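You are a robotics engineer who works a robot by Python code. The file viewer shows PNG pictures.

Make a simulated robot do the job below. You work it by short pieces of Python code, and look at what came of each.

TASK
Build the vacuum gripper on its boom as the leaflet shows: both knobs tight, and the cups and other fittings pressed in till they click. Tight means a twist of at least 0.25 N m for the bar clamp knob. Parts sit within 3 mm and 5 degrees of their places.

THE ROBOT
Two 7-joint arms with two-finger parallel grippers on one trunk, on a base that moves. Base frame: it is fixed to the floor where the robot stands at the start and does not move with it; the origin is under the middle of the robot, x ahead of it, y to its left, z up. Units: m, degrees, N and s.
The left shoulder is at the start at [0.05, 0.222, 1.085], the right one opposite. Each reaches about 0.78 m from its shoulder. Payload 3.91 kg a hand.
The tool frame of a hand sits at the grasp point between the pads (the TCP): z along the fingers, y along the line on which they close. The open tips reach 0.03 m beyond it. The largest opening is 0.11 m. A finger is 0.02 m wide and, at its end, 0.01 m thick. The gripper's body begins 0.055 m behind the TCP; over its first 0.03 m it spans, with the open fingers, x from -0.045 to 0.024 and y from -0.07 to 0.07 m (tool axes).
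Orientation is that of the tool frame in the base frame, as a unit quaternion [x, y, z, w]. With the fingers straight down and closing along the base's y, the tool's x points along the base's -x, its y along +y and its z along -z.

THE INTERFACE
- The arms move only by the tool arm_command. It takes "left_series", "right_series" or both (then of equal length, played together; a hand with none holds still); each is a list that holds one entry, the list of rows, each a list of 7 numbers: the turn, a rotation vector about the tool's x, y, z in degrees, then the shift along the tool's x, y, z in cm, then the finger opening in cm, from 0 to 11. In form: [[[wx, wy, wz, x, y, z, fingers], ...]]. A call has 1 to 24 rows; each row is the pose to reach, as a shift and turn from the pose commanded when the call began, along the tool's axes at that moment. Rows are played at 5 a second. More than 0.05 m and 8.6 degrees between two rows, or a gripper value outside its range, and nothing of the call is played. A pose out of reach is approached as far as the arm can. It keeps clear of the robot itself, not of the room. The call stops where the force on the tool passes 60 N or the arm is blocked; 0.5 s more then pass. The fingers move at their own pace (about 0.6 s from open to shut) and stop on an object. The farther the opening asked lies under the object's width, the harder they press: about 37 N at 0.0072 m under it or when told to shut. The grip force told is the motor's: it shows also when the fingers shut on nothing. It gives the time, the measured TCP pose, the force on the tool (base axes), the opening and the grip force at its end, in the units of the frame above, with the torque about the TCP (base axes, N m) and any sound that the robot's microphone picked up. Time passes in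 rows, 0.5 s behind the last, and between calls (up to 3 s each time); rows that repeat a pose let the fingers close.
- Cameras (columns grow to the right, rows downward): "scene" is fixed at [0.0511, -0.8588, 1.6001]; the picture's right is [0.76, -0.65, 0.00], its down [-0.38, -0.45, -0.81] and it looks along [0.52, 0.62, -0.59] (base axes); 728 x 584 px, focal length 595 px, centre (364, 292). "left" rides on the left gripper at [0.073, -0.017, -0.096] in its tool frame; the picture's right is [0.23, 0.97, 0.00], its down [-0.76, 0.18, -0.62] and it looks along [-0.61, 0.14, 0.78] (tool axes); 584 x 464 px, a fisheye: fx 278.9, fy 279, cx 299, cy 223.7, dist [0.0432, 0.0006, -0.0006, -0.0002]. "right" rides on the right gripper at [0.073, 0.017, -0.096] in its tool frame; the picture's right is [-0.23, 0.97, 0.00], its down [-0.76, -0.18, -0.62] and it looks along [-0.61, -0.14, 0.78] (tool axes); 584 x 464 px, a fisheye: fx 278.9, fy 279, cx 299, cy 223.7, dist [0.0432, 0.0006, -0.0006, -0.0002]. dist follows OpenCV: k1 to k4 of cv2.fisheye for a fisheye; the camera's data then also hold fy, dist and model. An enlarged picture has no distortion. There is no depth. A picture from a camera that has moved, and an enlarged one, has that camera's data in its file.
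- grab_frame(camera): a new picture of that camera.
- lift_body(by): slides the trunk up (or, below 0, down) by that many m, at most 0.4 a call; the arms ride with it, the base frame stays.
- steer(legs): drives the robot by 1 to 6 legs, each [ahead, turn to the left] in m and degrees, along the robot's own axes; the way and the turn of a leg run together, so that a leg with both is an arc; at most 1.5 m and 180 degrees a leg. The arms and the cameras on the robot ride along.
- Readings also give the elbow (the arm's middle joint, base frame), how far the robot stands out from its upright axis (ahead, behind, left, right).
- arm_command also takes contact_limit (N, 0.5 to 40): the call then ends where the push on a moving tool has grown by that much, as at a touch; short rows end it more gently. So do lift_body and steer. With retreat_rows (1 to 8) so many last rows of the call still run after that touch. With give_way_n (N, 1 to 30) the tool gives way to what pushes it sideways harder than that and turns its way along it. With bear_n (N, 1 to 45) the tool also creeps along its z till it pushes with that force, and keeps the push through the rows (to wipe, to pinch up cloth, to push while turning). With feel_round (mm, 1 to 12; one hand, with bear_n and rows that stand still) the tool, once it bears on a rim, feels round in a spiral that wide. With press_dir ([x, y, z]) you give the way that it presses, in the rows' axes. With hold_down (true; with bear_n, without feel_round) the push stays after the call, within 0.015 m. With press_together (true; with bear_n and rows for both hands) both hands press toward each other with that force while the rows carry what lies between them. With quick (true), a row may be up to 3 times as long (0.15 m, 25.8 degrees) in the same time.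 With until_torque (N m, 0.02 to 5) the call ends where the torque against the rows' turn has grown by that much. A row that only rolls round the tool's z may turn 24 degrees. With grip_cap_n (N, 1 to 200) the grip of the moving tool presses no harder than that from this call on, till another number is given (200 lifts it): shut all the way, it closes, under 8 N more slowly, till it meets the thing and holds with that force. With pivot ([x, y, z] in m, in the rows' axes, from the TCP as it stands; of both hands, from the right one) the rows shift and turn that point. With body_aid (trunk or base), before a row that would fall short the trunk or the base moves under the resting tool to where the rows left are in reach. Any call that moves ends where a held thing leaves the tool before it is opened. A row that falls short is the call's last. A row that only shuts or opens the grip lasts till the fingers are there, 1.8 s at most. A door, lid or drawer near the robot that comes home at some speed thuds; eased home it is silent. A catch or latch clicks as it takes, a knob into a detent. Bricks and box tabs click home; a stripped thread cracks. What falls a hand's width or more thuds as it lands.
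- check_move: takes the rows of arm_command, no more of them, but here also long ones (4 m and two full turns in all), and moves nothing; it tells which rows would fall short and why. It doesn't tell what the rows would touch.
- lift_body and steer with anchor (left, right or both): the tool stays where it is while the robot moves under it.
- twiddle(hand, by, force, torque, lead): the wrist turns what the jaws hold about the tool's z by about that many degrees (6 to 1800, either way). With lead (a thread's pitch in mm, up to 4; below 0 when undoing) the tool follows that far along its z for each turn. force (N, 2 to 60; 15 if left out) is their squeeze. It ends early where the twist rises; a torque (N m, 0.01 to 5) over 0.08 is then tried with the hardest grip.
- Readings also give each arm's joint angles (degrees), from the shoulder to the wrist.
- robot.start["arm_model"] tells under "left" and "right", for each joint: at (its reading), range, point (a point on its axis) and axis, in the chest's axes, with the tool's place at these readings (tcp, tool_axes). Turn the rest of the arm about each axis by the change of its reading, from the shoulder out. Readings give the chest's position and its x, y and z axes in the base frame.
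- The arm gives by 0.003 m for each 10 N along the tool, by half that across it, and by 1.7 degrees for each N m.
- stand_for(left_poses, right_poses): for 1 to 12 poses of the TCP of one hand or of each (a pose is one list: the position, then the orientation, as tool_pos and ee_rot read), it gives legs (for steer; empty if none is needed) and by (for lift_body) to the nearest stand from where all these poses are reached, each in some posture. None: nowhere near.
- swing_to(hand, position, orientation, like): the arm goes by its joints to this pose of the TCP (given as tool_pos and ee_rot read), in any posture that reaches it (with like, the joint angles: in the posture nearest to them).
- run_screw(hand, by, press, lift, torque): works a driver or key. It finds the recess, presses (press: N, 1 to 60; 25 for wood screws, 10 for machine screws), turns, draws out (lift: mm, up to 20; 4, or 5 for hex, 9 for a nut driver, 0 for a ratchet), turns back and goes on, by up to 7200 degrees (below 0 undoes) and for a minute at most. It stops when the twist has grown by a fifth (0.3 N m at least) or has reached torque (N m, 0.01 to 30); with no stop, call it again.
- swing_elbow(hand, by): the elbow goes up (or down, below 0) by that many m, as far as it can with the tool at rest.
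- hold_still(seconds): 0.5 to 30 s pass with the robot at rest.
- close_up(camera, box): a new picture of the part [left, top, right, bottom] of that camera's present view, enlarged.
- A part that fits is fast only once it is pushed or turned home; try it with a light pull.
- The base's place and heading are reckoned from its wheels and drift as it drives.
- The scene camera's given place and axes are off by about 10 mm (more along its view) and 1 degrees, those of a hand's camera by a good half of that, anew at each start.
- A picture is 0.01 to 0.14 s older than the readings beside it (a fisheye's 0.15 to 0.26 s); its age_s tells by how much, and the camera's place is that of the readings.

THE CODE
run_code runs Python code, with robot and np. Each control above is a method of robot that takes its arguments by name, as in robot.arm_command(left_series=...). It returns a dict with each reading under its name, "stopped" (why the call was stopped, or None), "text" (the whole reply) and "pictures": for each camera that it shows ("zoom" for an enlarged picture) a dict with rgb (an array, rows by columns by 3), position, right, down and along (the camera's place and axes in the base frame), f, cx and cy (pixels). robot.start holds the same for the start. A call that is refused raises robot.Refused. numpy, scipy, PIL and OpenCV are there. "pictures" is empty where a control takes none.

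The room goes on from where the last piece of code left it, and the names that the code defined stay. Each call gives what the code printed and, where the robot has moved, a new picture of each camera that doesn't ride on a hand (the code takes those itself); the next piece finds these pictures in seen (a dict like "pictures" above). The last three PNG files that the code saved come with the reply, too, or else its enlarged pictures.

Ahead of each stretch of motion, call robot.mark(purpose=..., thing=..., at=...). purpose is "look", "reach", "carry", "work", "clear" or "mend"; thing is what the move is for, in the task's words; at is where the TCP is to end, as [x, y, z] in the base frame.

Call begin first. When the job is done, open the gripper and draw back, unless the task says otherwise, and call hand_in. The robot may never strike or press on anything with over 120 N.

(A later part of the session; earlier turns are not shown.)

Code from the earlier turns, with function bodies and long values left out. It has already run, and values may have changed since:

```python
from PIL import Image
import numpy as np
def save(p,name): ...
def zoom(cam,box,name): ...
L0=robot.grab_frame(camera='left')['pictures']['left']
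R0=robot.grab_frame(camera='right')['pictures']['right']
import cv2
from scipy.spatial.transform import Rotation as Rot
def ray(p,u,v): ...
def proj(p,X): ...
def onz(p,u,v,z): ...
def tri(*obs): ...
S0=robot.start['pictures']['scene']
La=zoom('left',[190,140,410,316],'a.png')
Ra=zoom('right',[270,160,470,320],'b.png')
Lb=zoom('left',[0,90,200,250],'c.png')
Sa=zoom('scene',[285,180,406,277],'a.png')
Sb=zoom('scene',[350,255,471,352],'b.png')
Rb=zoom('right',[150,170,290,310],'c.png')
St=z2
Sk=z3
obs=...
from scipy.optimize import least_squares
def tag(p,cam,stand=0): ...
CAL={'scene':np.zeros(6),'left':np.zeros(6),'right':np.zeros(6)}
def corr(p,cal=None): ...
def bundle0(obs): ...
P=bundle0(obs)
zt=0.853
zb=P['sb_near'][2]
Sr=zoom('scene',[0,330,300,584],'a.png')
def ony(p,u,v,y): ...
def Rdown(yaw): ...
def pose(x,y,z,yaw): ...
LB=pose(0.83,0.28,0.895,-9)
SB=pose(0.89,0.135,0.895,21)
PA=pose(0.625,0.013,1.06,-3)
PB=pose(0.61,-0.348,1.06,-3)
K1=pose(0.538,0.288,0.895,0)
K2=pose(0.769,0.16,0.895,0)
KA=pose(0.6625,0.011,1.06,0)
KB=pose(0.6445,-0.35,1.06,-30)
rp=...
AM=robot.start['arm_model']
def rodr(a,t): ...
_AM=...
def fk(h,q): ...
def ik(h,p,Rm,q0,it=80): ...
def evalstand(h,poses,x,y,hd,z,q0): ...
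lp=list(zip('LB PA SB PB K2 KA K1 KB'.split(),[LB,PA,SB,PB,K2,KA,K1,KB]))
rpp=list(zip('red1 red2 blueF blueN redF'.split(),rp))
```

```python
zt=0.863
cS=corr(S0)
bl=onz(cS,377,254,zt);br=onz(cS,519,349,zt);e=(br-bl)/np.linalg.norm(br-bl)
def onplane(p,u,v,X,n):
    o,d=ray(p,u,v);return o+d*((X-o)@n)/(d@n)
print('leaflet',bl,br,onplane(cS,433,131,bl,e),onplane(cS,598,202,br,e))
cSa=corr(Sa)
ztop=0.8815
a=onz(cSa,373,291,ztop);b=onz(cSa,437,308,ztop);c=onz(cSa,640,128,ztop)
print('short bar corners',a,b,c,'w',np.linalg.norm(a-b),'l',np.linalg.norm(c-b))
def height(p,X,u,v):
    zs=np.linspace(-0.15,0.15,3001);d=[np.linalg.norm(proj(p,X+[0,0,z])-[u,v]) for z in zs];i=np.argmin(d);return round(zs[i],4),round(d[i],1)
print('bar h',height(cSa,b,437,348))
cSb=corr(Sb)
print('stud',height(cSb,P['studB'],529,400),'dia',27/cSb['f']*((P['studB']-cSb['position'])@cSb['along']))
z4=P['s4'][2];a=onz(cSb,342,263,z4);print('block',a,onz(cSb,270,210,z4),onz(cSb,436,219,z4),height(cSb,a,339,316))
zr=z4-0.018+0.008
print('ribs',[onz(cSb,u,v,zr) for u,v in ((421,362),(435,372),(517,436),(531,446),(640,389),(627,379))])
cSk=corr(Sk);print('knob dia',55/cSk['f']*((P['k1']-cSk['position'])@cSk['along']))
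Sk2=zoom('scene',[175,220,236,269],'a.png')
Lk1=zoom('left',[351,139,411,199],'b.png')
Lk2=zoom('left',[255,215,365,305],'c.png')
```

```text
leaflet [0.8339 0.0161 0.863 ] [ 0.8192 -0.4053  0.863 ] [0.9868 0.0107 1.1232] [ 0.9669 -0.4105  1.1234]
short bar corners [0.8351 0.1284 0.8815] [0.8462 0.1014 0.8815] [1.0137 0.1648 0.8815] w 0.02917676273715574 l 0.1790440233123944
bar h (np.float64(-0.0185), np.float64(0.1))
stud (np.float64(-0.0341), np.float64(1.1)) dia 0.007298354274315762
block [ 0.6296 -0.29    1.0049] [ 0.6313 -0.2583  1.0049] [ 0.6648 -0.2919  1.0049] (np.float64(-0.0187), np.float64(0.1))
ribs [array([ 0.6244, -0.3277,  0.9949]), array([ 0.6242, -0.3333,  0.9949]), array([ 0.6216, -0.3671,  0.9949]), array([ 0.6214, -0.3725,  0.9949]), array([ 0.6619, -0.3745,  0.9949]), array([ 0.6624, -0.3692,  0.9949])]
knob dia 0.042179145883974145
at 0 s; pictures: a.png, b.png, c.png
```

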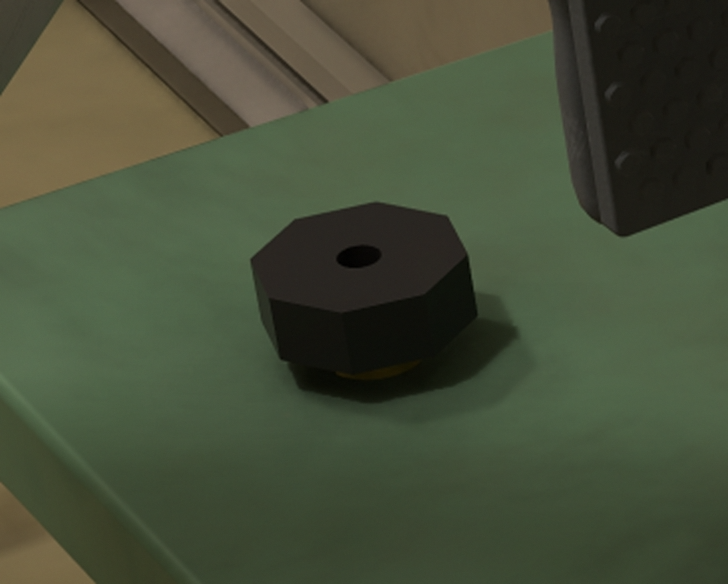

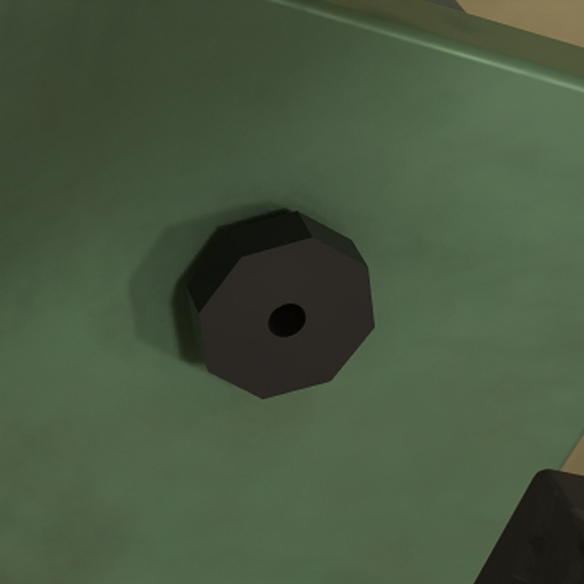

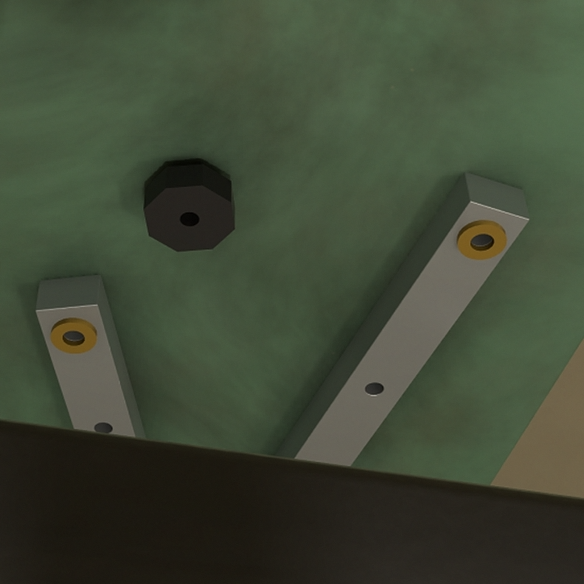

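```python
LB=pose(0.826,0.28,0.897,171);SB=pose(0.888,0.134,0.897,201);PA=pose(0.6225,0.013,1.04,177);PB=pose(0.605,-0.348,1.04,177)
K1=pose(0.538,0.288,0.90,200);K2=pose(0.769,0.16,0.90,180);KA=pose(0.6625,0.011,1.05,177);KB=pose(0.6445,-0.35,1.05,150)
lp=list(zip('LB PA SB PB K2 KB K1 KA'.split(),[LB,PA,SB,PB,K2,KB,K1,KA]))
ql=[100,50,-100,80,-85,80,0]
def evalstand(h,poses,x,y,hd,z,q0):
    Rc=Rot.from_euler('z',hd,degrees=True).as_matrix();c=np.array([x,y,z])
    for nm,ps in poses:
        q2,err,mg,el=ik(h,Rc.T@(np.array(ps[:3])-c),Rc.T@Rot.from_quat(ps[3:]).as_matrix(),np.radians(q0))
        print(f'  {nm:6s} err {err*1000:5.1f} margin {mg:5.1f}',np.degrees(q2).round(0),'elbow',(Rc@el+c).round(2))
for st in ((0.29,-0.13,-15,1.12),(0.27,-0.13,-15,1.12)):
    print(st);evalstand('left',lp,*st,ql)
rp=[pose(0.53,-0.527,0.96,150),pose(0.53,-0.605,0.92,150),pose(0.737,-0.615,0.96,180),pose(0.775,0.005,1.12,200),pose(0.55,0.017,1.12,200),pose(0.72,-0.353,1.12,180),pose(0.57,-0.346,1.12,180),pose(0.655,-0.2,1.06,180)]
rpp=list(zip('red1 green red2 blueF blueN redF redN s3'.split(),rp))
qr=[100,50,100,80,85,80,0]
t,R,pts,axs=fk('right',np.radians(qr));print(t,R[:,2],pts[3])
t,R,pts,axs=fk('right',np.radians(ql));print(t,R[:,2],pts[3])
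for st in ((0.28,-0.13,12,1.18),(0.28,-0.13,20,1.18),(0.22,-0.11,12,1.18)):
    print(st);evalstand('right',rpp,*st,ql)
```

```text
(0.29, -0.13, -15, 1.12)
  LB     err   0.0 margin  31.4 [ 91.  79. -97.  78. -89.  84.   5.] elbow [0.54 0.33 1.12]
  PA     err   0.0 margin   8.5 [ 125.   66. -101.  136.  -65.   95.   81.] elbow [0.58 0.3  1.2 ]
  SB     err   0.0 margin  32.8 [  93.   57. -101.   72.  -86.   82.   50.] elbow [0.63 0.26 1.12]
  PB     err   0.0 margin  13.8 [116.  -9. -97.  78. -62.  85.  96.] elbow [ 0.63 -0.06  1.25]
  K2     err   0.0 margin  30.8 [ 92.  80. -98. 106. -91.  84.  41.] elbow [0.54 0.33 1.12]
  KB     err   0.0 margin  13.8 [115.  -9. -99.  69. -62.  88.  61.] elbow [ 0.63 -0.06  1.24]
  K1     err   0.0 margin   8.9 [ 69. 136. -90. 135. -89.  69.  34.] elbow [0.27 0.33 1.19]
  KA     err   0.0 margin  17.3 [ 126.   63. -104.  127.  -66.   95.   75.] elbow [0.58 0.29 1.21]
(0.27, -0.13, -15, 1.12)
  LB     err   0.0 margin  31.6 [ 91.  75. -98.  72. -88.  83.   3.] elbow [0.54 0.32 1.12]
  PA     err   0.0 margin  12.4 [ 125.   65. -102.  132.  -67.   95.   78.] elbow [0.56 0.29 1.2 ]
  SB     err   0.0 margin  32.7 [  92.   53. -101.   64.  -85.   82.   47.] elbow [0.62 0.24 1.12]
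  PB     err   0.0 margin  14.2 [115.  -9. -98.  74. -63.  86.  92.] elbow [ 0.61 -0.06  1.24]
  K2     err   0.0 margin  31.1 [ 93.  77. -99. 101. -91.  84.  39.] elbow [0.53 0.32 1.12]
  KB     err   0.0 margin  13.6 [115.  -9. -99.  65. -63.  89.  58.] elbow [ 0.61 -0.06  1.24]
  K1     err   0.0 margin  11.4 [ 71. 132. -89. 133. -90.  72.  36.] elbow [0.27 0.34 1.18]
  KA     err   0.0 margin  19.9 [ 125.   62. -105.  123.  -68.   95.   72.] elbow [0.57 0.28 1.21]
[ 0.0932 -0.6873 -0.238 ] [ 0.1294  0.0335 -0.991 ] [ 0.2242 -0.4629  0.0272]
[ 0.5429 -0.304  -0.1586] [ 0.1485  0.0499 -0.9877] [ 0.2539 -0.4375  0.0325]
(0.28, -0.13, 12, 1.18)
  red1   err   0.0 margin   5.9 [ 72. 129. -88. 138. -92.  73.  52.] elbow [ 0.27 -0.61  1.23]
  green  err   0.0 margin  18.8 [ 68. 128. -96. 122. -91.  63.  36.] elbow [ 0.27 -0.61  1.24]
  red2   err   0.0 margin  30.7 [ 88.  91. -93.  85. -90.  84.   6.] elbow [ 0.45 -0.63  1.18]
  blueF  err   0.0 margin  20.6 [ 112.   -2. -104.   53.  -63.   92.   45.] elbow [ 0.64 -0.25  1.29]
  blueN  err   0.0 margin  22.5 [123.  -1. -94.  98. -58.  82.  87.] elbow [ 0.62 -0.26  1.34]
  redF   err   0.0 margin  15.4 [ 127.   66. -108.  110.  -72.  100.   55.] elbow [ 0.54 -0.57  1.26]
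  redN   err   0.0 margin   3.2 [127.  80. -93. 141. -59. 106.  77.] elbow [ 0.49 -0.61  1.22]
  s3     err   0.0 margin  22.1 [ 115.   45. -104.  122.  -73.   85.   86.] elbow [ 0.62 -0.49  1.27]
(0.28, -0.13, 20, 1.18)
  red1   err   0.0 margin   3.3 [ 64. 144. -91. 139. -89.  63.  45.] elbow [ 0.28 -0.57  1.28]
  green  err   0.0 margin   8.6 [ 53. 138. -99. 122. -82.  48.  28.] elbow [ 0.32 -0.58  1.3 ]
  red2   err   0.0 margin  32.9 [ 81. 105. -89.  89. -88.  82.   4.] elbow [ 0.45 -0.62  1.19]
  blueF  err   0.0 margin  24.7 [ 115.   11. -106.   66.  -63.   90.   52.] elbow [ 0.67 -0.26  1.3 ]
  blueN  err   0.0 margin  30.5 [123.   8. -96. 104. -58.  82.  93.] elbow [ 0.65 -0.25  1.34]
  redF   err   0.0 margin   7.4 [ 126.   80. -103.  116.  -74.  108.   58.] elbow [ 0.56 -0.57  1.22]
  redN   err   8.6 margin   0.0 [110.  92. -69. 144. -55. 113.  80.] elbow [ 0.51 -0.6   1.19]
  s3     err   0.0 margin  15.0 [ 116.   56. -103.  129.  -74.   88.   91.] elbow [ 0.64 -0.49  1.26]
(0.22, -0.11, 12, 1.18)
  red1   err   0.0 margin  18.1 [ 75. 117. -87. 126. -91.  78.  51.] elbow [ 0.26 -0.61  1.21]
  green  err   0.0 margin  29.6 [ 74. 117. -95. 111. -90.  70.  35.] elbow [ 0.26 -0.61  1.21]
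  red2   err   0.0 margin  30.9 [ 91.  79. -97.  64. -87.  84.  -3.] elbow [ 0.45 -0.58  1.18]
  blueF  err   0.0 margin  14.9 [ 108.   -8. -103.   30.  -68.   98.   29.] elbow [ 0.58 -0.2   1.26]
  blueN  err   0.0 margin  28.2 [121.   5. -98.  94. -59.  84.  77.] elbow [ 0.57 -0.27  1.33]
  redF   err   0.0 margin  16.8 [ 124.   61. -111.   95.  -74.   98.   44.] elbow [ 0.5  -0.54  1.26]
  redN   err   0.0 margin   8.9 [ 127.   79. -100.  129.  -67.  106.   65.] elbow [ 0.44 -0.59  1.22]
  s3     err   0.0 margin  28.7 [ 113.   46. -105.  111.  -74.   86.   74.] elbow [ 0.56 -0.47  1.26]
at 0 s; pictures: none, as the robot has not moved
```

```python
def drawarm(img,p,h,q,st,col):
    Rc=Rot.from_euler('z',st[2],degrees=True).as_matrix();c=np.array([st[0],st[1],st[3]])
    t,R,pts,axs=fk(h,q);ch=[Rc@x+c for x in (pts[1],pts[3],pts[5],t)]
    for a,b in zip(ch[:-1],ch[1:]):
        for s in np.linspace(0,1,8):
            X=a+(b-a)*s;u=proj(p,X);d=(X-p['position'])@p['along']
            cv2.circle(img,(int(u[0]),int(u[1])),int(0.045*p['f']/d),col,1)
stL=(0.26,-0.125,-15,1.12)
def ikw(h,ps,st,q0):
    Rc=Rot.from_euler('z',st[2],degrees=True).as_matrix();c=np.array([st[0],st[1],st[3]])
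    return ik(h,Rc.T@(np.array(ps[:3])-c),Rc.T@Rot.from_quat(ps[3:]).as_matrix(),np.radians(q0))
img=S0['rgb'].copy()
drawarm(img,cS,'right',np.radians(robot.start['right_joint angles']),stL,(255,0,0))
q,e,m,el=ikw('right',pose(0.60,-0.60,1.04,180),stL,ql);print(np.degrees(q).round(),e,m)
drawarm(img,cS,'right',q,stL,(0,255,255))
q2,e,m,el=ikw('left',PB,stL,ql);drawarm(img,cS,'left',q2,stL,(255,255,0))
Image.fromarray(img).save('a.png')
def arcs(legs):
    x=y=h=0;out=[]
    for d,a in legs:
        for i in range(50):
            h+=np.radians(a)/100;x+=d/50*np.cos(h);y+=d/50*np.sin(h);h+=np.radians(a)/100
        out.append((round(x,3),round(y,3),round(np.degrees(h),1)))
    return out
print(arcs([[0.12,-42],[0.175,27]]))
```

```text
[ 120.   63. -110.   90.  -77.   97.   11.] 3.070576481559189e-16 17.92962091043327
[(np.float64(0.11), np.float64(-0.042), np.float64(-42.0)), (np.float64(0.262), np.float64(-0.125), np.float64(-15.0))]
at 0 s; pictures: a.png
```

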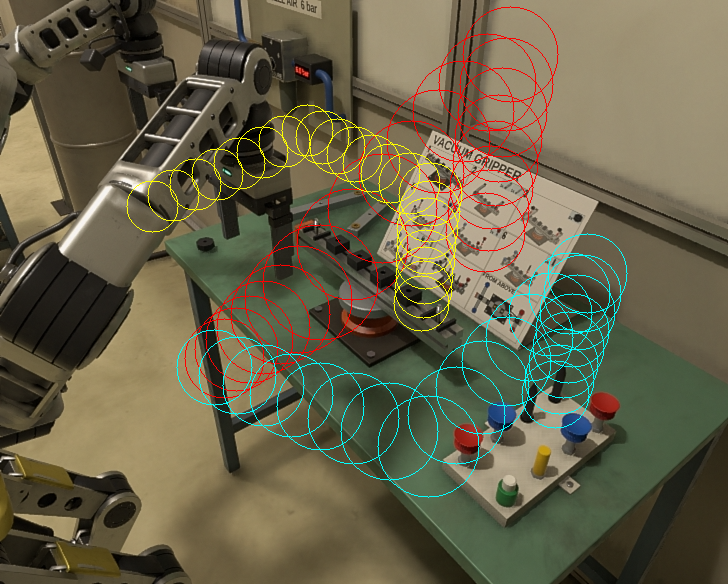

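```python
ST=dict(robot.start); LOG=[]
def upd(r,show=True,h=None):
    ST.update({k:v for k,v in r.items() if k!='pictures'}); LOG.append(r['text'])
    if show:
        print('\n'.join(l for l in r['text'].split('\n') if not (h and l.startswith('right_' if h=='left' else 'left_')) and not (h and l.split(':')[0] in ('stands out','chest axes','trunk travel left (down, up)'))))
    return r
robot.mark(purpose='reach',thing='long bar',at=[0.687,-0.139,1.33])
upd(robot.lift_body(by=0.08),show=False)
r=upd(robot.steer(legs=[[0.12,-42],[0.175,27]]))
```

```text
t: 5.6
left_tool_pos: [0.6876, -0.1347, 1.3298]
left_ee_rot: [0.125, 0.992, 0.0, 0.0]
left_wrist_force: [-0.6, 0.1, -0.5]
left_ft_torque: [0.0, 0.01, -0.01]
left_finger_gap: 0.1099
left_grasp_force: 0.0
left_joint angles: [139.7, 15.5, -100.9, 60.8, -48.2, 115.2, -129.6]
left_elbow: [0.5661, 0.0904, 1.3858]
right_tool_pos: [0.5321, -0.5019, 1.3134]
right_ee_rot: [0.125, 0.992, 0.0, -0.001]
right_wrist_force: [0.3, 0.8, -0.1]
right_ft_torque: [0.02, 0.04, 0.03]
right_finger_gap: 0.11
right_grasp_force: 0.1
right_joint angles: [-13.5, 138.2, 43.8, 83.6, -42.4, 111.0, -152.0]
right_elbow: [0.2739, -0.5503, 1.3849]
trunk travel left (down, up): [-0.407, 0.076]
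robot x, y, heading: [0.2619, -0.1247, -14.5]
stands out: [0.464, 0.293, 0.352, 0.483]
chest position: [0.2612, -0.1247, 1.1657]
chest axes: [[0.9687, -0.2483, -0.0004], [0.2483, 0.9687, -0.0003], [0.0005, 0.0001, 1.0]]
at 6 s; pictures: scene
```

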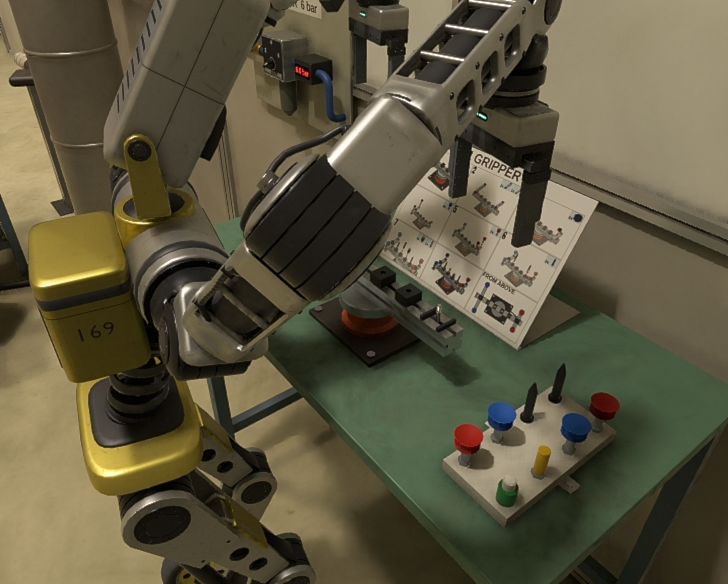

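```python
STAND=1
def grab(cam,name=None):
    r=robot.grab_frame(camera=cam);p=tag(r['pictures'][cam],cam,STAND if cam!='scene' else 0)
    if cam!='scene': p['tcp']=np.array(ST[cam+'_tool_pos']);p['quat']=np.array(ST[cam+'_ee_rot'])
    if name: save(p,name)
    return p
def zoom(cam,box,name=None):
    r=robot.close_up(camera=cam,box=[int(round(b)) for b in box]); p=tag(r['pictures']['zoom'],cam,STAND if cam!='scene' else 0)
    if cam!='scene': p['tcp']=np.array(ST[cam+'_tool_pos']);p['quat']=np.array(ST[cam+'_ee_rot'])
    if name: save(p,name)
    return p
L1=grab('left','a.png');R1=grab('right','b.png')
stL=(0.2612,-0.1247,-14.38,1.1657)
def fkw(h,q,st):
    Rc=Rot.from_euler('z',st[2],degrees=True).as_matrix();c=np.array([st[0],st[1],st[3]])
    t,R,pts,axs=fk(h,q);return Rc@t+c,Rc@R,(Rc@pts.T).T+c
for h,ps in (('right',pose(0.58,-0.60,1.07,180)),('left',pose(0.826,0.28,1.02,171))):
    q,e,m,el=ikw(h,ps,stL,ql);print(h,np.degrees(q).round(),e,m)
    q0=np.radians(ST[h+'_joint angles'])
    for s in np.linspace(0,1,9):
        t,R,pts=fkw(h,q0+(q-q0)*s,stL);print(t.round(2),R[:,2].round(2),pts[3].round(2))
```

```text
right [ 118.   69. -107.   97.  -79.   98.   13.] 2.0744114460936226e-16 17.49703655179385
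[ 0.53 -0.5   1.31] [ 0.  0. -1.] [ 0.27 -0.55  1.39]
[ 0.48 -0.59  1.31] [ 0.1   0.02 -0.99] [ 0.21 -0.57  1.36]
[ 0.43 -0.65  1.27] [ 0.17  0.09 -0.98] [ 0.16 -0.59  1.32]
[ 0.42 -0.69  1.21] [ 0.21  0.18 -0.96] [ 0.14 -0.61  1.27]
[ 0.43 -0.69  1.14] [ 0.21  0.28 -0.94] [ 0.15 -0.63  1.22]
[ 0.47 -0.67  1.09] [ 0.17  0.33 -0.93] [ 0.18 -0.64  1.18]
[ 0.51 -0.64  1.07] [ 0.1   0.31 -0.94] [ 0.22 -0.65  1.17]
[ 0.55 -0.61  1.06] [ 0.04  0.2  -0.98] [ 0.26 -0.65  1.18]
[ 0.58 -0.6   1.07] [ 0.  0. -1.] [ 0.3  -0.64  1.22]
left [ 105.   71. -103.   69.  -86.   93.    3.] 2.668994265844464e-16 21.602283244426136
[ 0.69 -0.13  1.33] [ 0. -0. -1.] [0.57 0.09 1.39]
[ 0.73 -0.1   1.31] [-0.   -0.06 -1.  ] [0.58 0.12 1.36]
[ 0.77 -0.05  1.28] [-0.   -0.1  -0.99] [0.6  0.15 1.34]
[ 0.81 -0.01  1.24] [ 0.01 -0.13 -0.99] [0.6  0.18 1.31]
[0.83 0.04 1.2 ] [ 0.01 -0.14 -0.99] [0.6  0.21 1.29]
[0.85 0.1  1.16] [ 0.02 -0.13 -0.99] [0.6  0.24 1.26]
[0.85 0.16 1.11] [ 0.02 -0.1  -0.99] [0.58 0.27 1.23]
[0.85 0.22 1.06] [ 0.02 -0.06 -1.  ] [0.56 0.3  1.21]
[0.83 0.28 1.02] [ 0.  0. -1.] [0.54 0.32 1.19]
at 6 s; pictures: a.png, b.png
```

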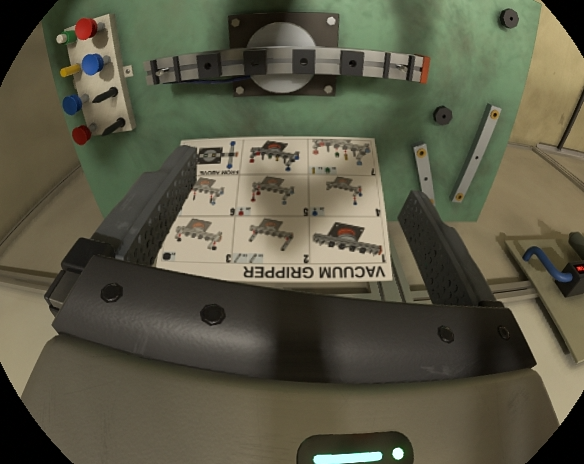

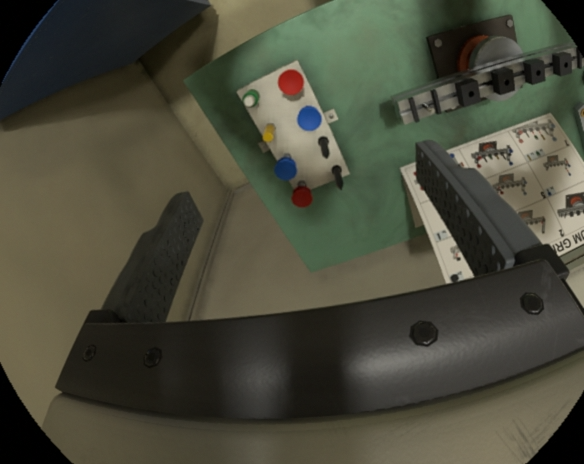

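```python
L1a=zoom('left',[135,5,295,125],'a.png')
L1b=zoom('left',[280,5,440,125],'b.png')
L1c=zoom('left',[160,130,400,290]); Image.fromarray(L1c['rgb'][::-1,::-1]).resize((1168,1168),Image.LANCZOS).save('c.png')
```

```text
at 6 s; pictures: a.png, b.png, c.png
```

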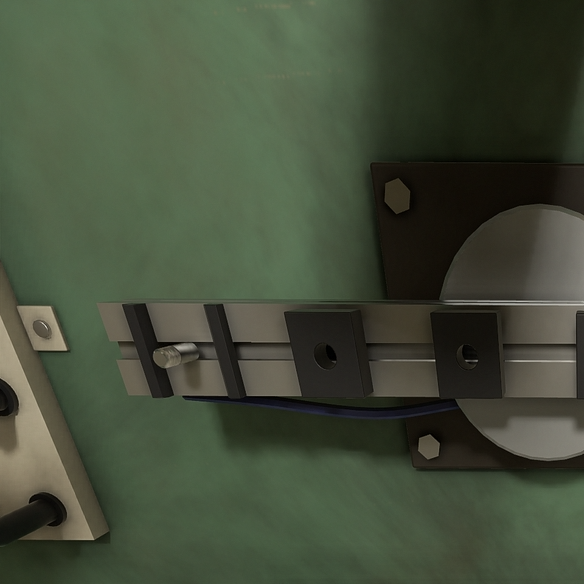

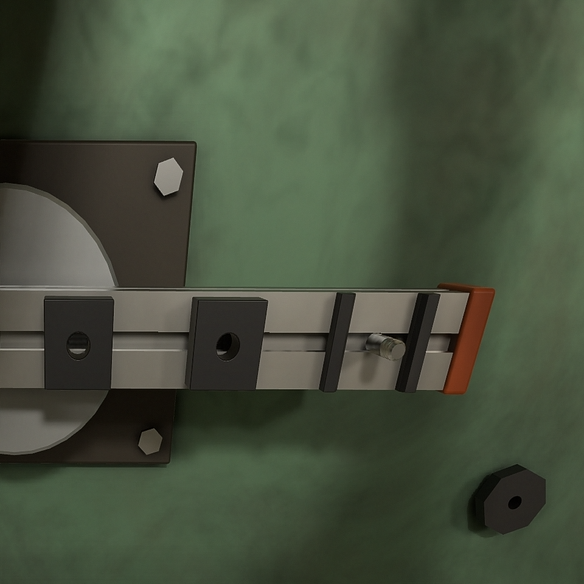

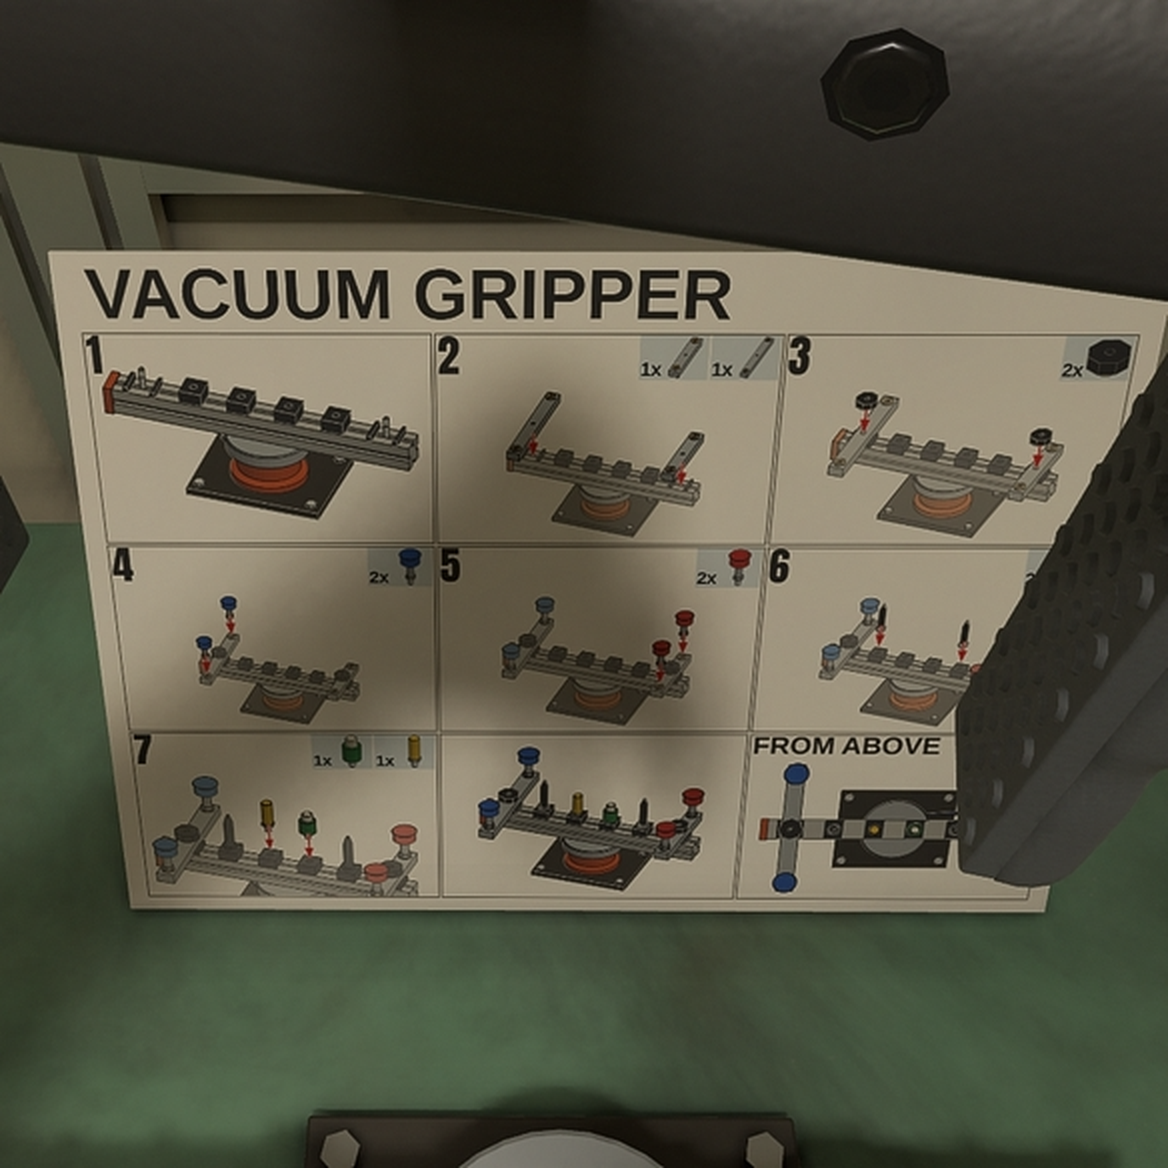

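```python
OFF={0:np.zeros(3),1:np.zeros(3)}   # stand frame -> working frame (x,y,yaw about PIV)
PIV=np.array([0.65,-0.17,0.])
NUI={}
def pkey(p): return (p['cam'],p['stand'])+tuple(np.round(p['position'],4))
def camRt(p):
    if '_R' not in p:
        R=np.array([p['right'],p['down'],p['along']],float).T
        U,_,Vt=np.linalg.svd(R);p['_R']=U@Vt
    return p['_R'],np.array(p['position'],float)
def rv(v):
    n=np.linalg.norm(v);return np.eye(3) if n<1e-12 else rodr(v/n,n)
def corr(p,cal=None,off=None,nui=None):
    cal=CAL if cal is None else cal;off=OFF if off is None else off;nui=NUI if nui is None else nui
    c=cal[p['cam']]+nui.get(pkey(p),0);R,t=camRt(p)
    t=t+R@c[:3];R=R@rv(c[3:6])
    o=off[p['stand']];Rz=rv(np.array([0,0,o[2]]));t=Rz@(t-PIV)+PIV+[o[0],o[1],0];R=Rz@R
    q=dict(p);q['position']=t;q['right'],q['down'],q['along']=R.T;q['_R']=R
    return q
def projN(p,X):
    c=(np.asarray(X,float)-p['position'])@np.array([p['right'],p['down'],p['along']]).T
    if p.get('model')=='fisheye':
        r=np.hypot(c[...,0],c[...,1])+1e-12; th=np.arctan2(r,c[...,2]); k=p['dist']
        td=th*(1+k[0]*th**2+k[1]*th**4+k[2]*th**6+k[3]*th**8)
        return np.stack([p['cx']+p['f']*td*c[...,0]/r,p['cy']+p['fy']*td*c[...,1]/r],-1)
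    return np.stack([p['cx']+p['f']*c[...,0]/c[...,2],p['cy']+p['f']*c[...,1]/c[...,2]],-1)
FULL={'scene':S0,'left':L1,'right':R1}
def zoomat(cam,X,size,name=None,minpx=40):
    p=corr(FULL[cam]);u=proj(p,X);d=np.linalg.norm(np.array(X)-p['position'])
    h=max(size/d*p['f'],minpx/2);H,W=p['rgb'].shape[:2]
    if not(0<u[0]<W and 0<u[1]<H): return None
    return zoom(cam,[max(0,u[0]-h),max(0,u[1]-h),min(W,u[0]+h),min(H,u[1]+h)],name)
def rect(p,X,half,n=240):
    # top view: picture right = -y, picture down = -x
    g=(np.arange(n)-(n-1)/2)*(2*half/n);U,V=np.meshgrid(g,g)
    W=np.stack([X[0]-V,X[1]-U,np.full_like(U,X[2])],-1);uv=projN(corr(p),W).astype(np.float32)
    return cv2.remap(p['rgb'],uv[...,0],uv[...,1],cv2.INTER_CUBIC)
from scipy import ndimage as ndi
from scipy.optimize import minimize
def findcirc(img,rpx,search,tol=0.12,c0=None):
    im=np.sqrt(img.astype(float)+4);n=im.shape[0]
    gx=ndi.gaussian_filter(im,(1.3,1.3,0),order=(0,1,0));gy=ndi.gaussian_filter(im,(1.3,1.3,0),order=(1,0,0))
    a=np.linspace(0,2*np.pi,72,endpoint=False);ca,sa=np.cos(a),np.sin(a)
    def sc(g1,g2): 
        rad=np.linalg.norm(g1*ca[:,None]+g2*sa[:,None],axis=-1);tan=np.linalg.norm(-g1*sa[:,None]+g2*ca[:,None],axis=-1)
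        return np.sqrt(np.clip(rad-tan,0,None)).mean(-1)
    c0=np.array([(n-1)/2]*2) if c0 is None else np.array(c0)
    s=np.arange(-search,search+1,2.);CU,CV=np.meshgrid(c0[0]+s,c0[1]+s);CU=CU.ravel();CV=CV.ravel();best=(-1,)
    for r in np.arange(rpx*(1-tol),rpx*(1+tol)+.1,1.5):
        u=np.clip(np.round(CU[:,None]+r*ca).astype(int),0,n-1);v=np.clip(np.round(CV[:,None]+r*sa).astype(int),0,n-1)
        S=sc(gx[v,u],gy[v,u]);i=S.argmax()
        if S[i]>best[0]: best=(S[i],CU[i],CV[i],r)
    def f(x):
        co=[x[1]+x[2]*sa,x[0]+x[2]*ca]
        return -sc(np.stack([ndi.map_coordinates(gx[...,k],co,order=1) for k in range(3)],-1),np.stack([ndi.map_coordinates(gy[...,k],co,order=1) for k in range(3)],-1))
    x0=np.array(best[1:]);m=minimize(f,x0,method='Nelder-Mead',options=dict(initial_simplex=np.vstack([x0,x0+np.eye(3)]),xatol=.05,fatol=1e-4))
    return m.x,-m.fun
RAD={}
def measure(cam,names,search=0.006,sheet='a.png',tol=0.12,pics=None):
    if pics is None: FULL[cam]=grab(cam)
    out={};tiles=[]
    for nm in names:
        X=P[nm];r=RAD[nm];half=r*1.2+search+0.001;n=240
        p=zoomat(cam,X,half*1.3) if pics is None else pics[nm]
        if p is None: print(nm,'not in view');continue
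        im=rect(p,X,half,n);k=2*half/n
        (u,v,rr),s=findcirc(im,r/k,search/k,tol)
        W=np.array([X[0]-(v-(n-1)/2)*k,X[1]-(u-(n-1)/2)*k,X[2]]);uv=proj(corr(p),W)
        out[nm]=(p,uv[0],uv[1]);print(f'{nm:8s} d mm {((W-X)*1000)[:2].round(2)} r {rr*k*1000:.2f} score {s:.2f}')
        t=np.clip((im/255.)**0.65*270,0,255).astype(np.uint8).copy()
        for a in np.linspace(0,2*np.pi,24,endpoint=False): cv2.circle(t,(int(round(u+rr*np.cos(a))),int(round(v+rr*np.sin(a)))),1,(255,0,255),-1)
        cv2.putText(t,nm,(3,14),0,.5,(0,255,255),1);tiles.append(t)
    if tiles and sheet:
        c=min(5,len(tiles))
        while len(tiles)%c: tiles.append(np.zeros_like(tiles[0]))
        Image.fromarray(np.vstack([np.hstack(tiles[i:i+c]) for i in range(0,len(tiles),c)])).save(sheet)
    return out
P.update(sb_far=np.array([0.992,0.1726,0.885]),lb_far=np.array([0.9751,0.2553,0.885]),lb_near=np.array([0.7525,0.2904,0.885]),k2=np.array([0.769,0.1599,0.885]))
cSt=corr(St)
P['red1']=onz(cSt,133,276,0.9447);P['yel']=onz(cSt,379,325,0.935);P['grn']=onz(cSt,266,422,0.925)
for k in P: RAD[k]=0.0043
RAD.update(studA=.003,studB=.003,sb_near=.011,sb_far=.011,lb_near=.011,lb_far=.011,red1=.02,red2=.02,blue1=.02,blue2=.02,tscrew=.005,yel=.008,grn=.008)
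mL1=measure('left','studA studB s1 s2 s3 s4 sb_near sb_c lb_near lb_c lb_far k1 k2 red1 red2 blue1 blue2 tscrew'.split(),search=0.008,sheet='a.png')
mR1=measure('right','studB s1 s2 s3 s4 red1 red2 blue1 blue2 tscrew yel grn'.split(),search=0.010,sheet='b.png')
```

```text
studA    d mm [-6.97  4.76] r 3.02 score 0.51
studB    d mm [-0.9  -2.68] r 2.82 score 0.39
s1       d mm [-6.22  6.31] r 3.81 score 0.45
s2       d mm [-4.87  7.52] r 4.59 score 0.73
s3       d mm [-0.18  8.14] r 4.06 score 0.29
s4       d mm [0.44 8.13] r 4.37 score 0.38
sb_near  d mm [-6.26  6.97] r 10.90 score 0.38
sb_c     d mm [-7.84 -7.91] r 4.20 score 0.30
lb_near  d mm [-8.17  7.  ] r 9.32 score 0.59
lb_c     d mm [-5.17 -7.31] r 3.72 score 0.20
lb_far   d mm [-4.29  7.95] r 12.14 score 0.36
k1       d mm [-7.5   7.68] r 4.27 score 1.47
k2       d mm [-6.64 -5.95] r 4.39 score 0.27
red1     d mm [3.93 7.54] r 21.01 score 1.25
red2     d mm [6.41 9.88] r 21.02 score 1.14
blue1    d mm [5.38 9.87] r 20.96 score 1.28
blue2    d mm [5.58 8.36] r 21.01 score 1.04
tscrew   d mm [3.02 7.92] r 4.64 score 0.75
studB    d mm [-5.24  8.82] r 3.43 score 0.39
s1       d mm [ 6.47 -3.13] r 3.75 score 0.29
s2       d mm [ 7.05 -4.06] r 4.01 score 0.35
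s3       d mm [ 4.36 -9.9 ] r 4.00 score 0.38
s4       d mm [ 5.8  -6.76] r 4.83 score 0.38
red1     d mm [2.81 9.56] r 21.14 score 1.35
red2     d mm [ 6.27 12.71] r 21.00 score 0.92
blue1    d mm [ 4.32 11.46] r 21.05 score 1.06
blue2    d mm [ 5.5  11.13] r 21.03 score 0.81
tscrew   d mm [8.64 5.21] r 5.06 score 0.35
yel      d mm [3.51 7.95] r 9.00 score 0.82
grn      d mm [2.77 6.44] r 9.13 score 1.16
at 6 s; pictures: a.png, b.png
```

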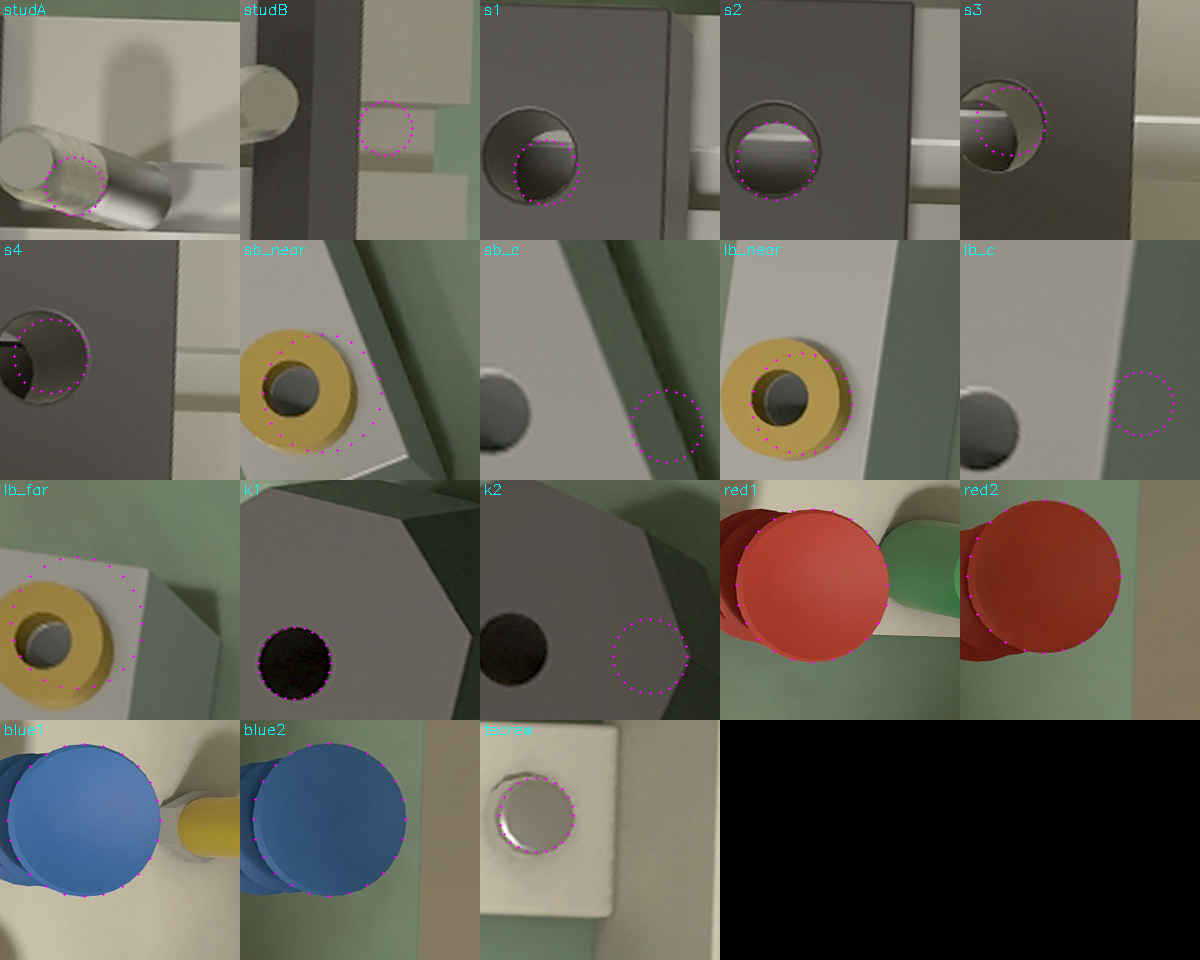

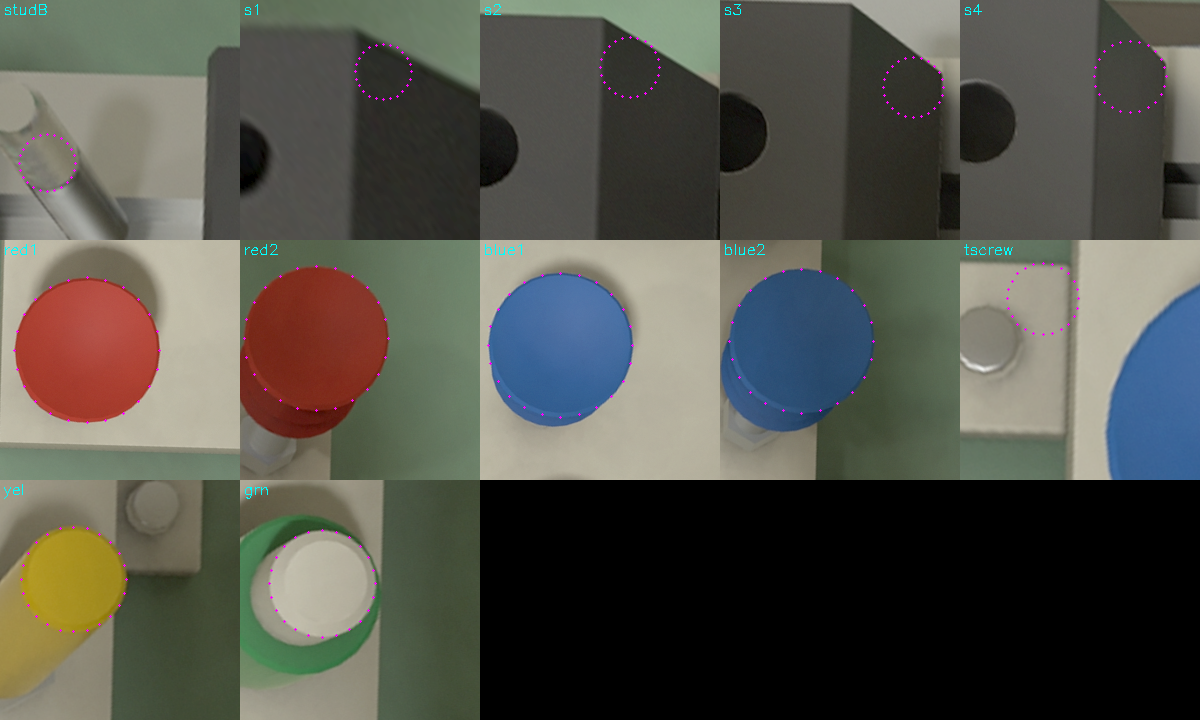

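```python
from scipy.sparse import lil_matrix
OBS={k:list(v) for k,v in obs.items()}
def add(m,names=None,skip=()):
    for k,o in m.items():
        if (names is None or k in names) and k not in skip:
            OBS[k]=[x for x in OBS.get(k,[]) if pkey(x[0])!=pkey(o[0])]+[o]
def bundle(show=True,thr=3):
    names=[n for n in OBS];cams=['scene','left','right'];stands=[s for s in OFF if s!=STAND]
    keys=sorted({pkey(o[0]) for n in names for o in OBS[n]});rep={}
    for n in names:
        for o in OBS[n]: rep[pkey(o[0])]=o[0]
    ki={k:i for i,k in enumerate(keys)};O=[]
    for j,n in enumerate(names):
        for p,u,v in OBS[n]:
            R,t=camRt(p);q=dict(p);q['right'],q['down'],q['along']=np.eye(3);d=ray(q,u,v)[1]
            e1=np.cross([0,1,0],d);e1/=np.linalg.norm(e1);O.append((j,ki[pkey(p)],e1,np.cross(d,e1)))
    J=np.array([o[0] for o in O]);K=np.array([o[1] for o in O]);E1=np.array([o[2] for o in O]);E2=np.array([o[3] for o in O])
    sig={'scene':np.array([.006,.006,.012,.01,.01,.01]),'left':np.array([.0035]*3+[.006]*3),'right':np.array([.0035]*3+[.006]*3)}
    sn=np.array([.0002]*3+[.0007]*3);a=18;b=a+3*len(stands);c=b+6*len(keys)
    X0=np.array([P[n] for n in names])
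    def unpack(x):
        cal={cm:x[6*i:6*i+6] for i,cm in enumerate(cams)};off={s:x[a+3*i:a+3*i+3] for i,s in enumerate(stands)};off[STAND]=np.zeros(3)
        return cal,off,{k:x[b+6*i:b+6*i+6] for i,k in enumerate(keys)},x[c:].reshape(-1,3)
    def f(x):
        cal,off,nui,X=unpack(x);cs=[corr(rep[k],cal,off,nui) for k in keys]
        Rs=np.array([q['_R'] for q in cs]);ts=np.array([q['position'] for q in cs])
        d=np.einsum('ni,nij->nj',X[J]-ts[K],Rs[K]);L=np.linalg.norm(d,axis=1);s=np.hypot(0.0001,0.0004*L)
        return np.r_[(d*E1).sum(1)/s,(d*E2).sum(1)/s,np.concatenate([cal[cm]/sig[cm] for cm in cams]),(x[b:c].reshape(-1,6)/sn).ravel(),x[a:b]/0.05,(X-X0).ravel()/0.05]
    x0=np.r_[np.concatenate([CAL[cm] for cm in cams]),np.concatenate([OFF[s] for s in stands]),np.concatenate([NUI.get(k,np.zeros(6)) for k in keys]),X0.ravel()]
    s=least_squares(f,x0,x_scale=0.003,loss='soft_l1',f_scale=2.0,max_nfev=40)
    cal,off,nui,X=unpack(s.x);CAL.update(cal);OFF.update(off);NUI.update(nui);P.update(dict(zip(names,X)))
    n=len(O);res=np.hypot(s.fun[:n],s.fun[n:2*n]);sd=np.sqrt(np.diag(np.linalg.inv(s.jac.T@s.jac)))
    print('rms',np.sqrt((res**2).mean()/2).round(2),'outliers',[(names[J[i]],keys[K[i]][:2],round(res[i],1)) for i in np.where(res>thr)[0]])
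    for i,cm in enumerate(cams): print(cm,(cal[cm]*1000).round(1),'+-',(sd[6*i:6*i+6]*1000).round(1))
    print('off',{k:(v*1000).round(1) for k,v in off.items()},'nui max',np.abs(s.x[b:c].reshape(-1,6)/sn).max().round(1))
    if show:
        for i,nm in enumerate(names):
            if show is True or nm in show: print(f'{nm:8s}',X[i],(sd[c+3*i:c+3*i+3]*1000).round(1),len(OBS[nm]))
add(mL1,['k1','red1','red2','blue1','blue2']);add(mR1,['red1','red2','blue1','blue2','yel','grn'])
add({'studB':(L1a,161,358),'s4':(L1a,324,356),'s3':(L1a,467,356),'s2':(L1b,78,346),'s1':(L1b,228,346),'studA':(L1b,397,350),'k2':(L1b,515,503),'pscrew':(L1a,397,196)})
add({'k2':(La,268,338),'red1':(St,133,276),'yel':(St,379,325),'grn':(St,266,424),'lb_near':(La,408,348),'lb_far':(Sa,439,74),'sb_far':(Sa,591,129)})
OBS['tscrew']=[(Rb,397,256),(L1a,41,328)]
bundle(False)
RAD.update(studA=.0031,studB=.0031,s1=.0055,s2=.0055,s3=.0055,s4=.0055,sb_near=.01,sb_far=.01,lb_near=.01,lb_far=.01,sb_c=.0048,lb_c=.0048,red1=.021,red2=.021,blue1=.021,blue2=.021,yel=.009,grn=.0073)
mL1=measure('left','studA studB s1 s2 s3 s4 sb_near sb_c lb_near lb_c lb_far k1 k2 red1 red2 blue1 blue2'.split(),search=0.002,sheet='a.png')
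mR1=measure('right','studB s1 s2 s3 s4 red1 red2 blue1 blue2 yel grn'.split(),search=0.002,sheet='b.png')
pc=dict(studA=Sa,s1=Sa,s2=Sa,s3=Sb,s4=Sb,studB=Sb,sb_near=Sa,sb_c=Sa,sb_far=Sa,lb_c=Sa,lb_far=Sa,k1=tag(Sk2,'scene'),red1=St,red2=St,blue1=St,blue2=St,yel=St,grn=St)
mS=measure('scene',list(pc),search=0.002,sheet='c.png',pics=pc)
```

```text
rms 0.97 outliers [('studB', ('left', 0), np.float64(3.6)), ('s1', ('left', 0), np.float64(3.6)), ('s1', ('left', 1), np.float64(3.0)), ('blue1', ('left', 0), np.float64(4.4))]
scene [-1.5 -1.9 -3.8  1.9  4.  -8.9] +- [4.  3.8 6.  3.2 3.3 3.1]
left [ 0.3 -1.7 -3.6 -1.7 -4.3  5.4] +- [2.8 2.7 3.  2.8 3.1 3.3]
right [-0.1  1.9  5.3 -1.4 -1.1 -3. ] +- [2.6 2.5 2.9 3.2 3.4 3.4]
off {0: array([-2.9, 10.3, 17.7]), 1: array([0., 0., 0.])} nui max 0.8
studA    d mm [0.28 0.57] r 3.13 score 0.60
studB    d mm [ 0.63 -0.47] r 3.03 score 0.53
s1       d mm [-0.23 -0.76] r 5.69 score 0.87
s2       d mm [-0.14 -0.06] r 5.69 score 0.87
s3       d mm [0.41 0.26] r 5.26 score 0.80
s4       d mm [0.08 0.4 ] r 5.66 score 0.71
sb_near  d mm [ 0.89 -0.08] r 11.02 score 0.75
sb_c     d mm [-0.12 -1.31] r 4.64 score 0.92
lb_near  d mm [ 1.78 -0.11] r 11.03 score 0.83
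lb_c     d mm [-0.24 -1.19] r 4.67 score 0.96
lb_far   d mm [ 0.32 -1.21] r 9.55 score 0.47
k1       d mm [0.19 0.49] r 4.28 score 1.28
k2       d mm [-0.32 -0.37] r 4.29 score 0.92
red1     d mm [-0.01  0.  ] r 21.04 score 1.22
red2     d mm [-0.05 -0.37] r 20.98 score 1.11
blue1    d mm [0.29 0.6 ] r 21.00 score 1.26
blue2    d mm [-0.22 -0.57] r 21.02 score 1.03
studB    d mm [1.2  1.12] r 3.04 score 0.54
s1       d mm [-0.07  2.18] r 5.13 score 0.66
s2       d mm [0.2  2.12] r 5.28 score 0.92
s3       d mm [0.43 1.46] r 5.27 score 0.83
s4       d mm [0.34 1.17] r 5.31 score 0.93
red1     d mm [-0.05  0.05] r 21.08 score 1.30
red2     d mm [-0.06  0.06] r 20.95 score 0.89
blue1    d mm [0.06 0.23] r 21.02 score 1.05
blue2    d mm [ 0.08 -0.21] r 20.98 score 0.78
yel      d mm [ 0.05 -0.  ] r 8.94 score 0.70
grn      d mm [-0.79 -0.93] r 8.11 score 0.50
studA    d mm [0.25 0.41] r 3.09 score 0.48
s1       d mm [-0.16 -0.33] r 5.16 score 0.76
s2       d mm [-0.39 -0.09] r 5.16 score 0.74
s3       d mm [-0.44 -0.35] r 5.12 score 0.75
s4       d mm [-0.68 -0.32] r 5.17 score 0.77
studB    d mm [0.76 0.65] r 3.02 score 0.51
sb_near  d mm [0.46 0.39] r 10.94 score 0.59
sb_c     d mm [-0.63 -0.6 ] r 4.35 score 0.67
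sb_far   d mm [-0.6  -0.49] r 10.86 score 0.53
lb_c     d mm [-0.39 -0.39] r 4.37 score 0.65
lb_far   d mm [-0.25 -0.33] r 10.81 score 0.51
k1       d mm [ 1.07 -0.86] r 4.21 score 0.71
red1     d mm [0.07 0.01] r 20.87 score 1.05
red2     d mm [-0.14  0.34] r 20.89 score 0.97
blue1    d mm [-0.56 -0.07] r 20.95 score 0.95
blue2    d mm [0.1  0.34] r 20.93 score 1.17
yel      d mm [-0.3  -0.07] r 8.88 score 0.73
grn      d mm [1.97 1.35] r 7.02 score 0.45
at 6 s; pictures: a.png, b.png, c.png
```

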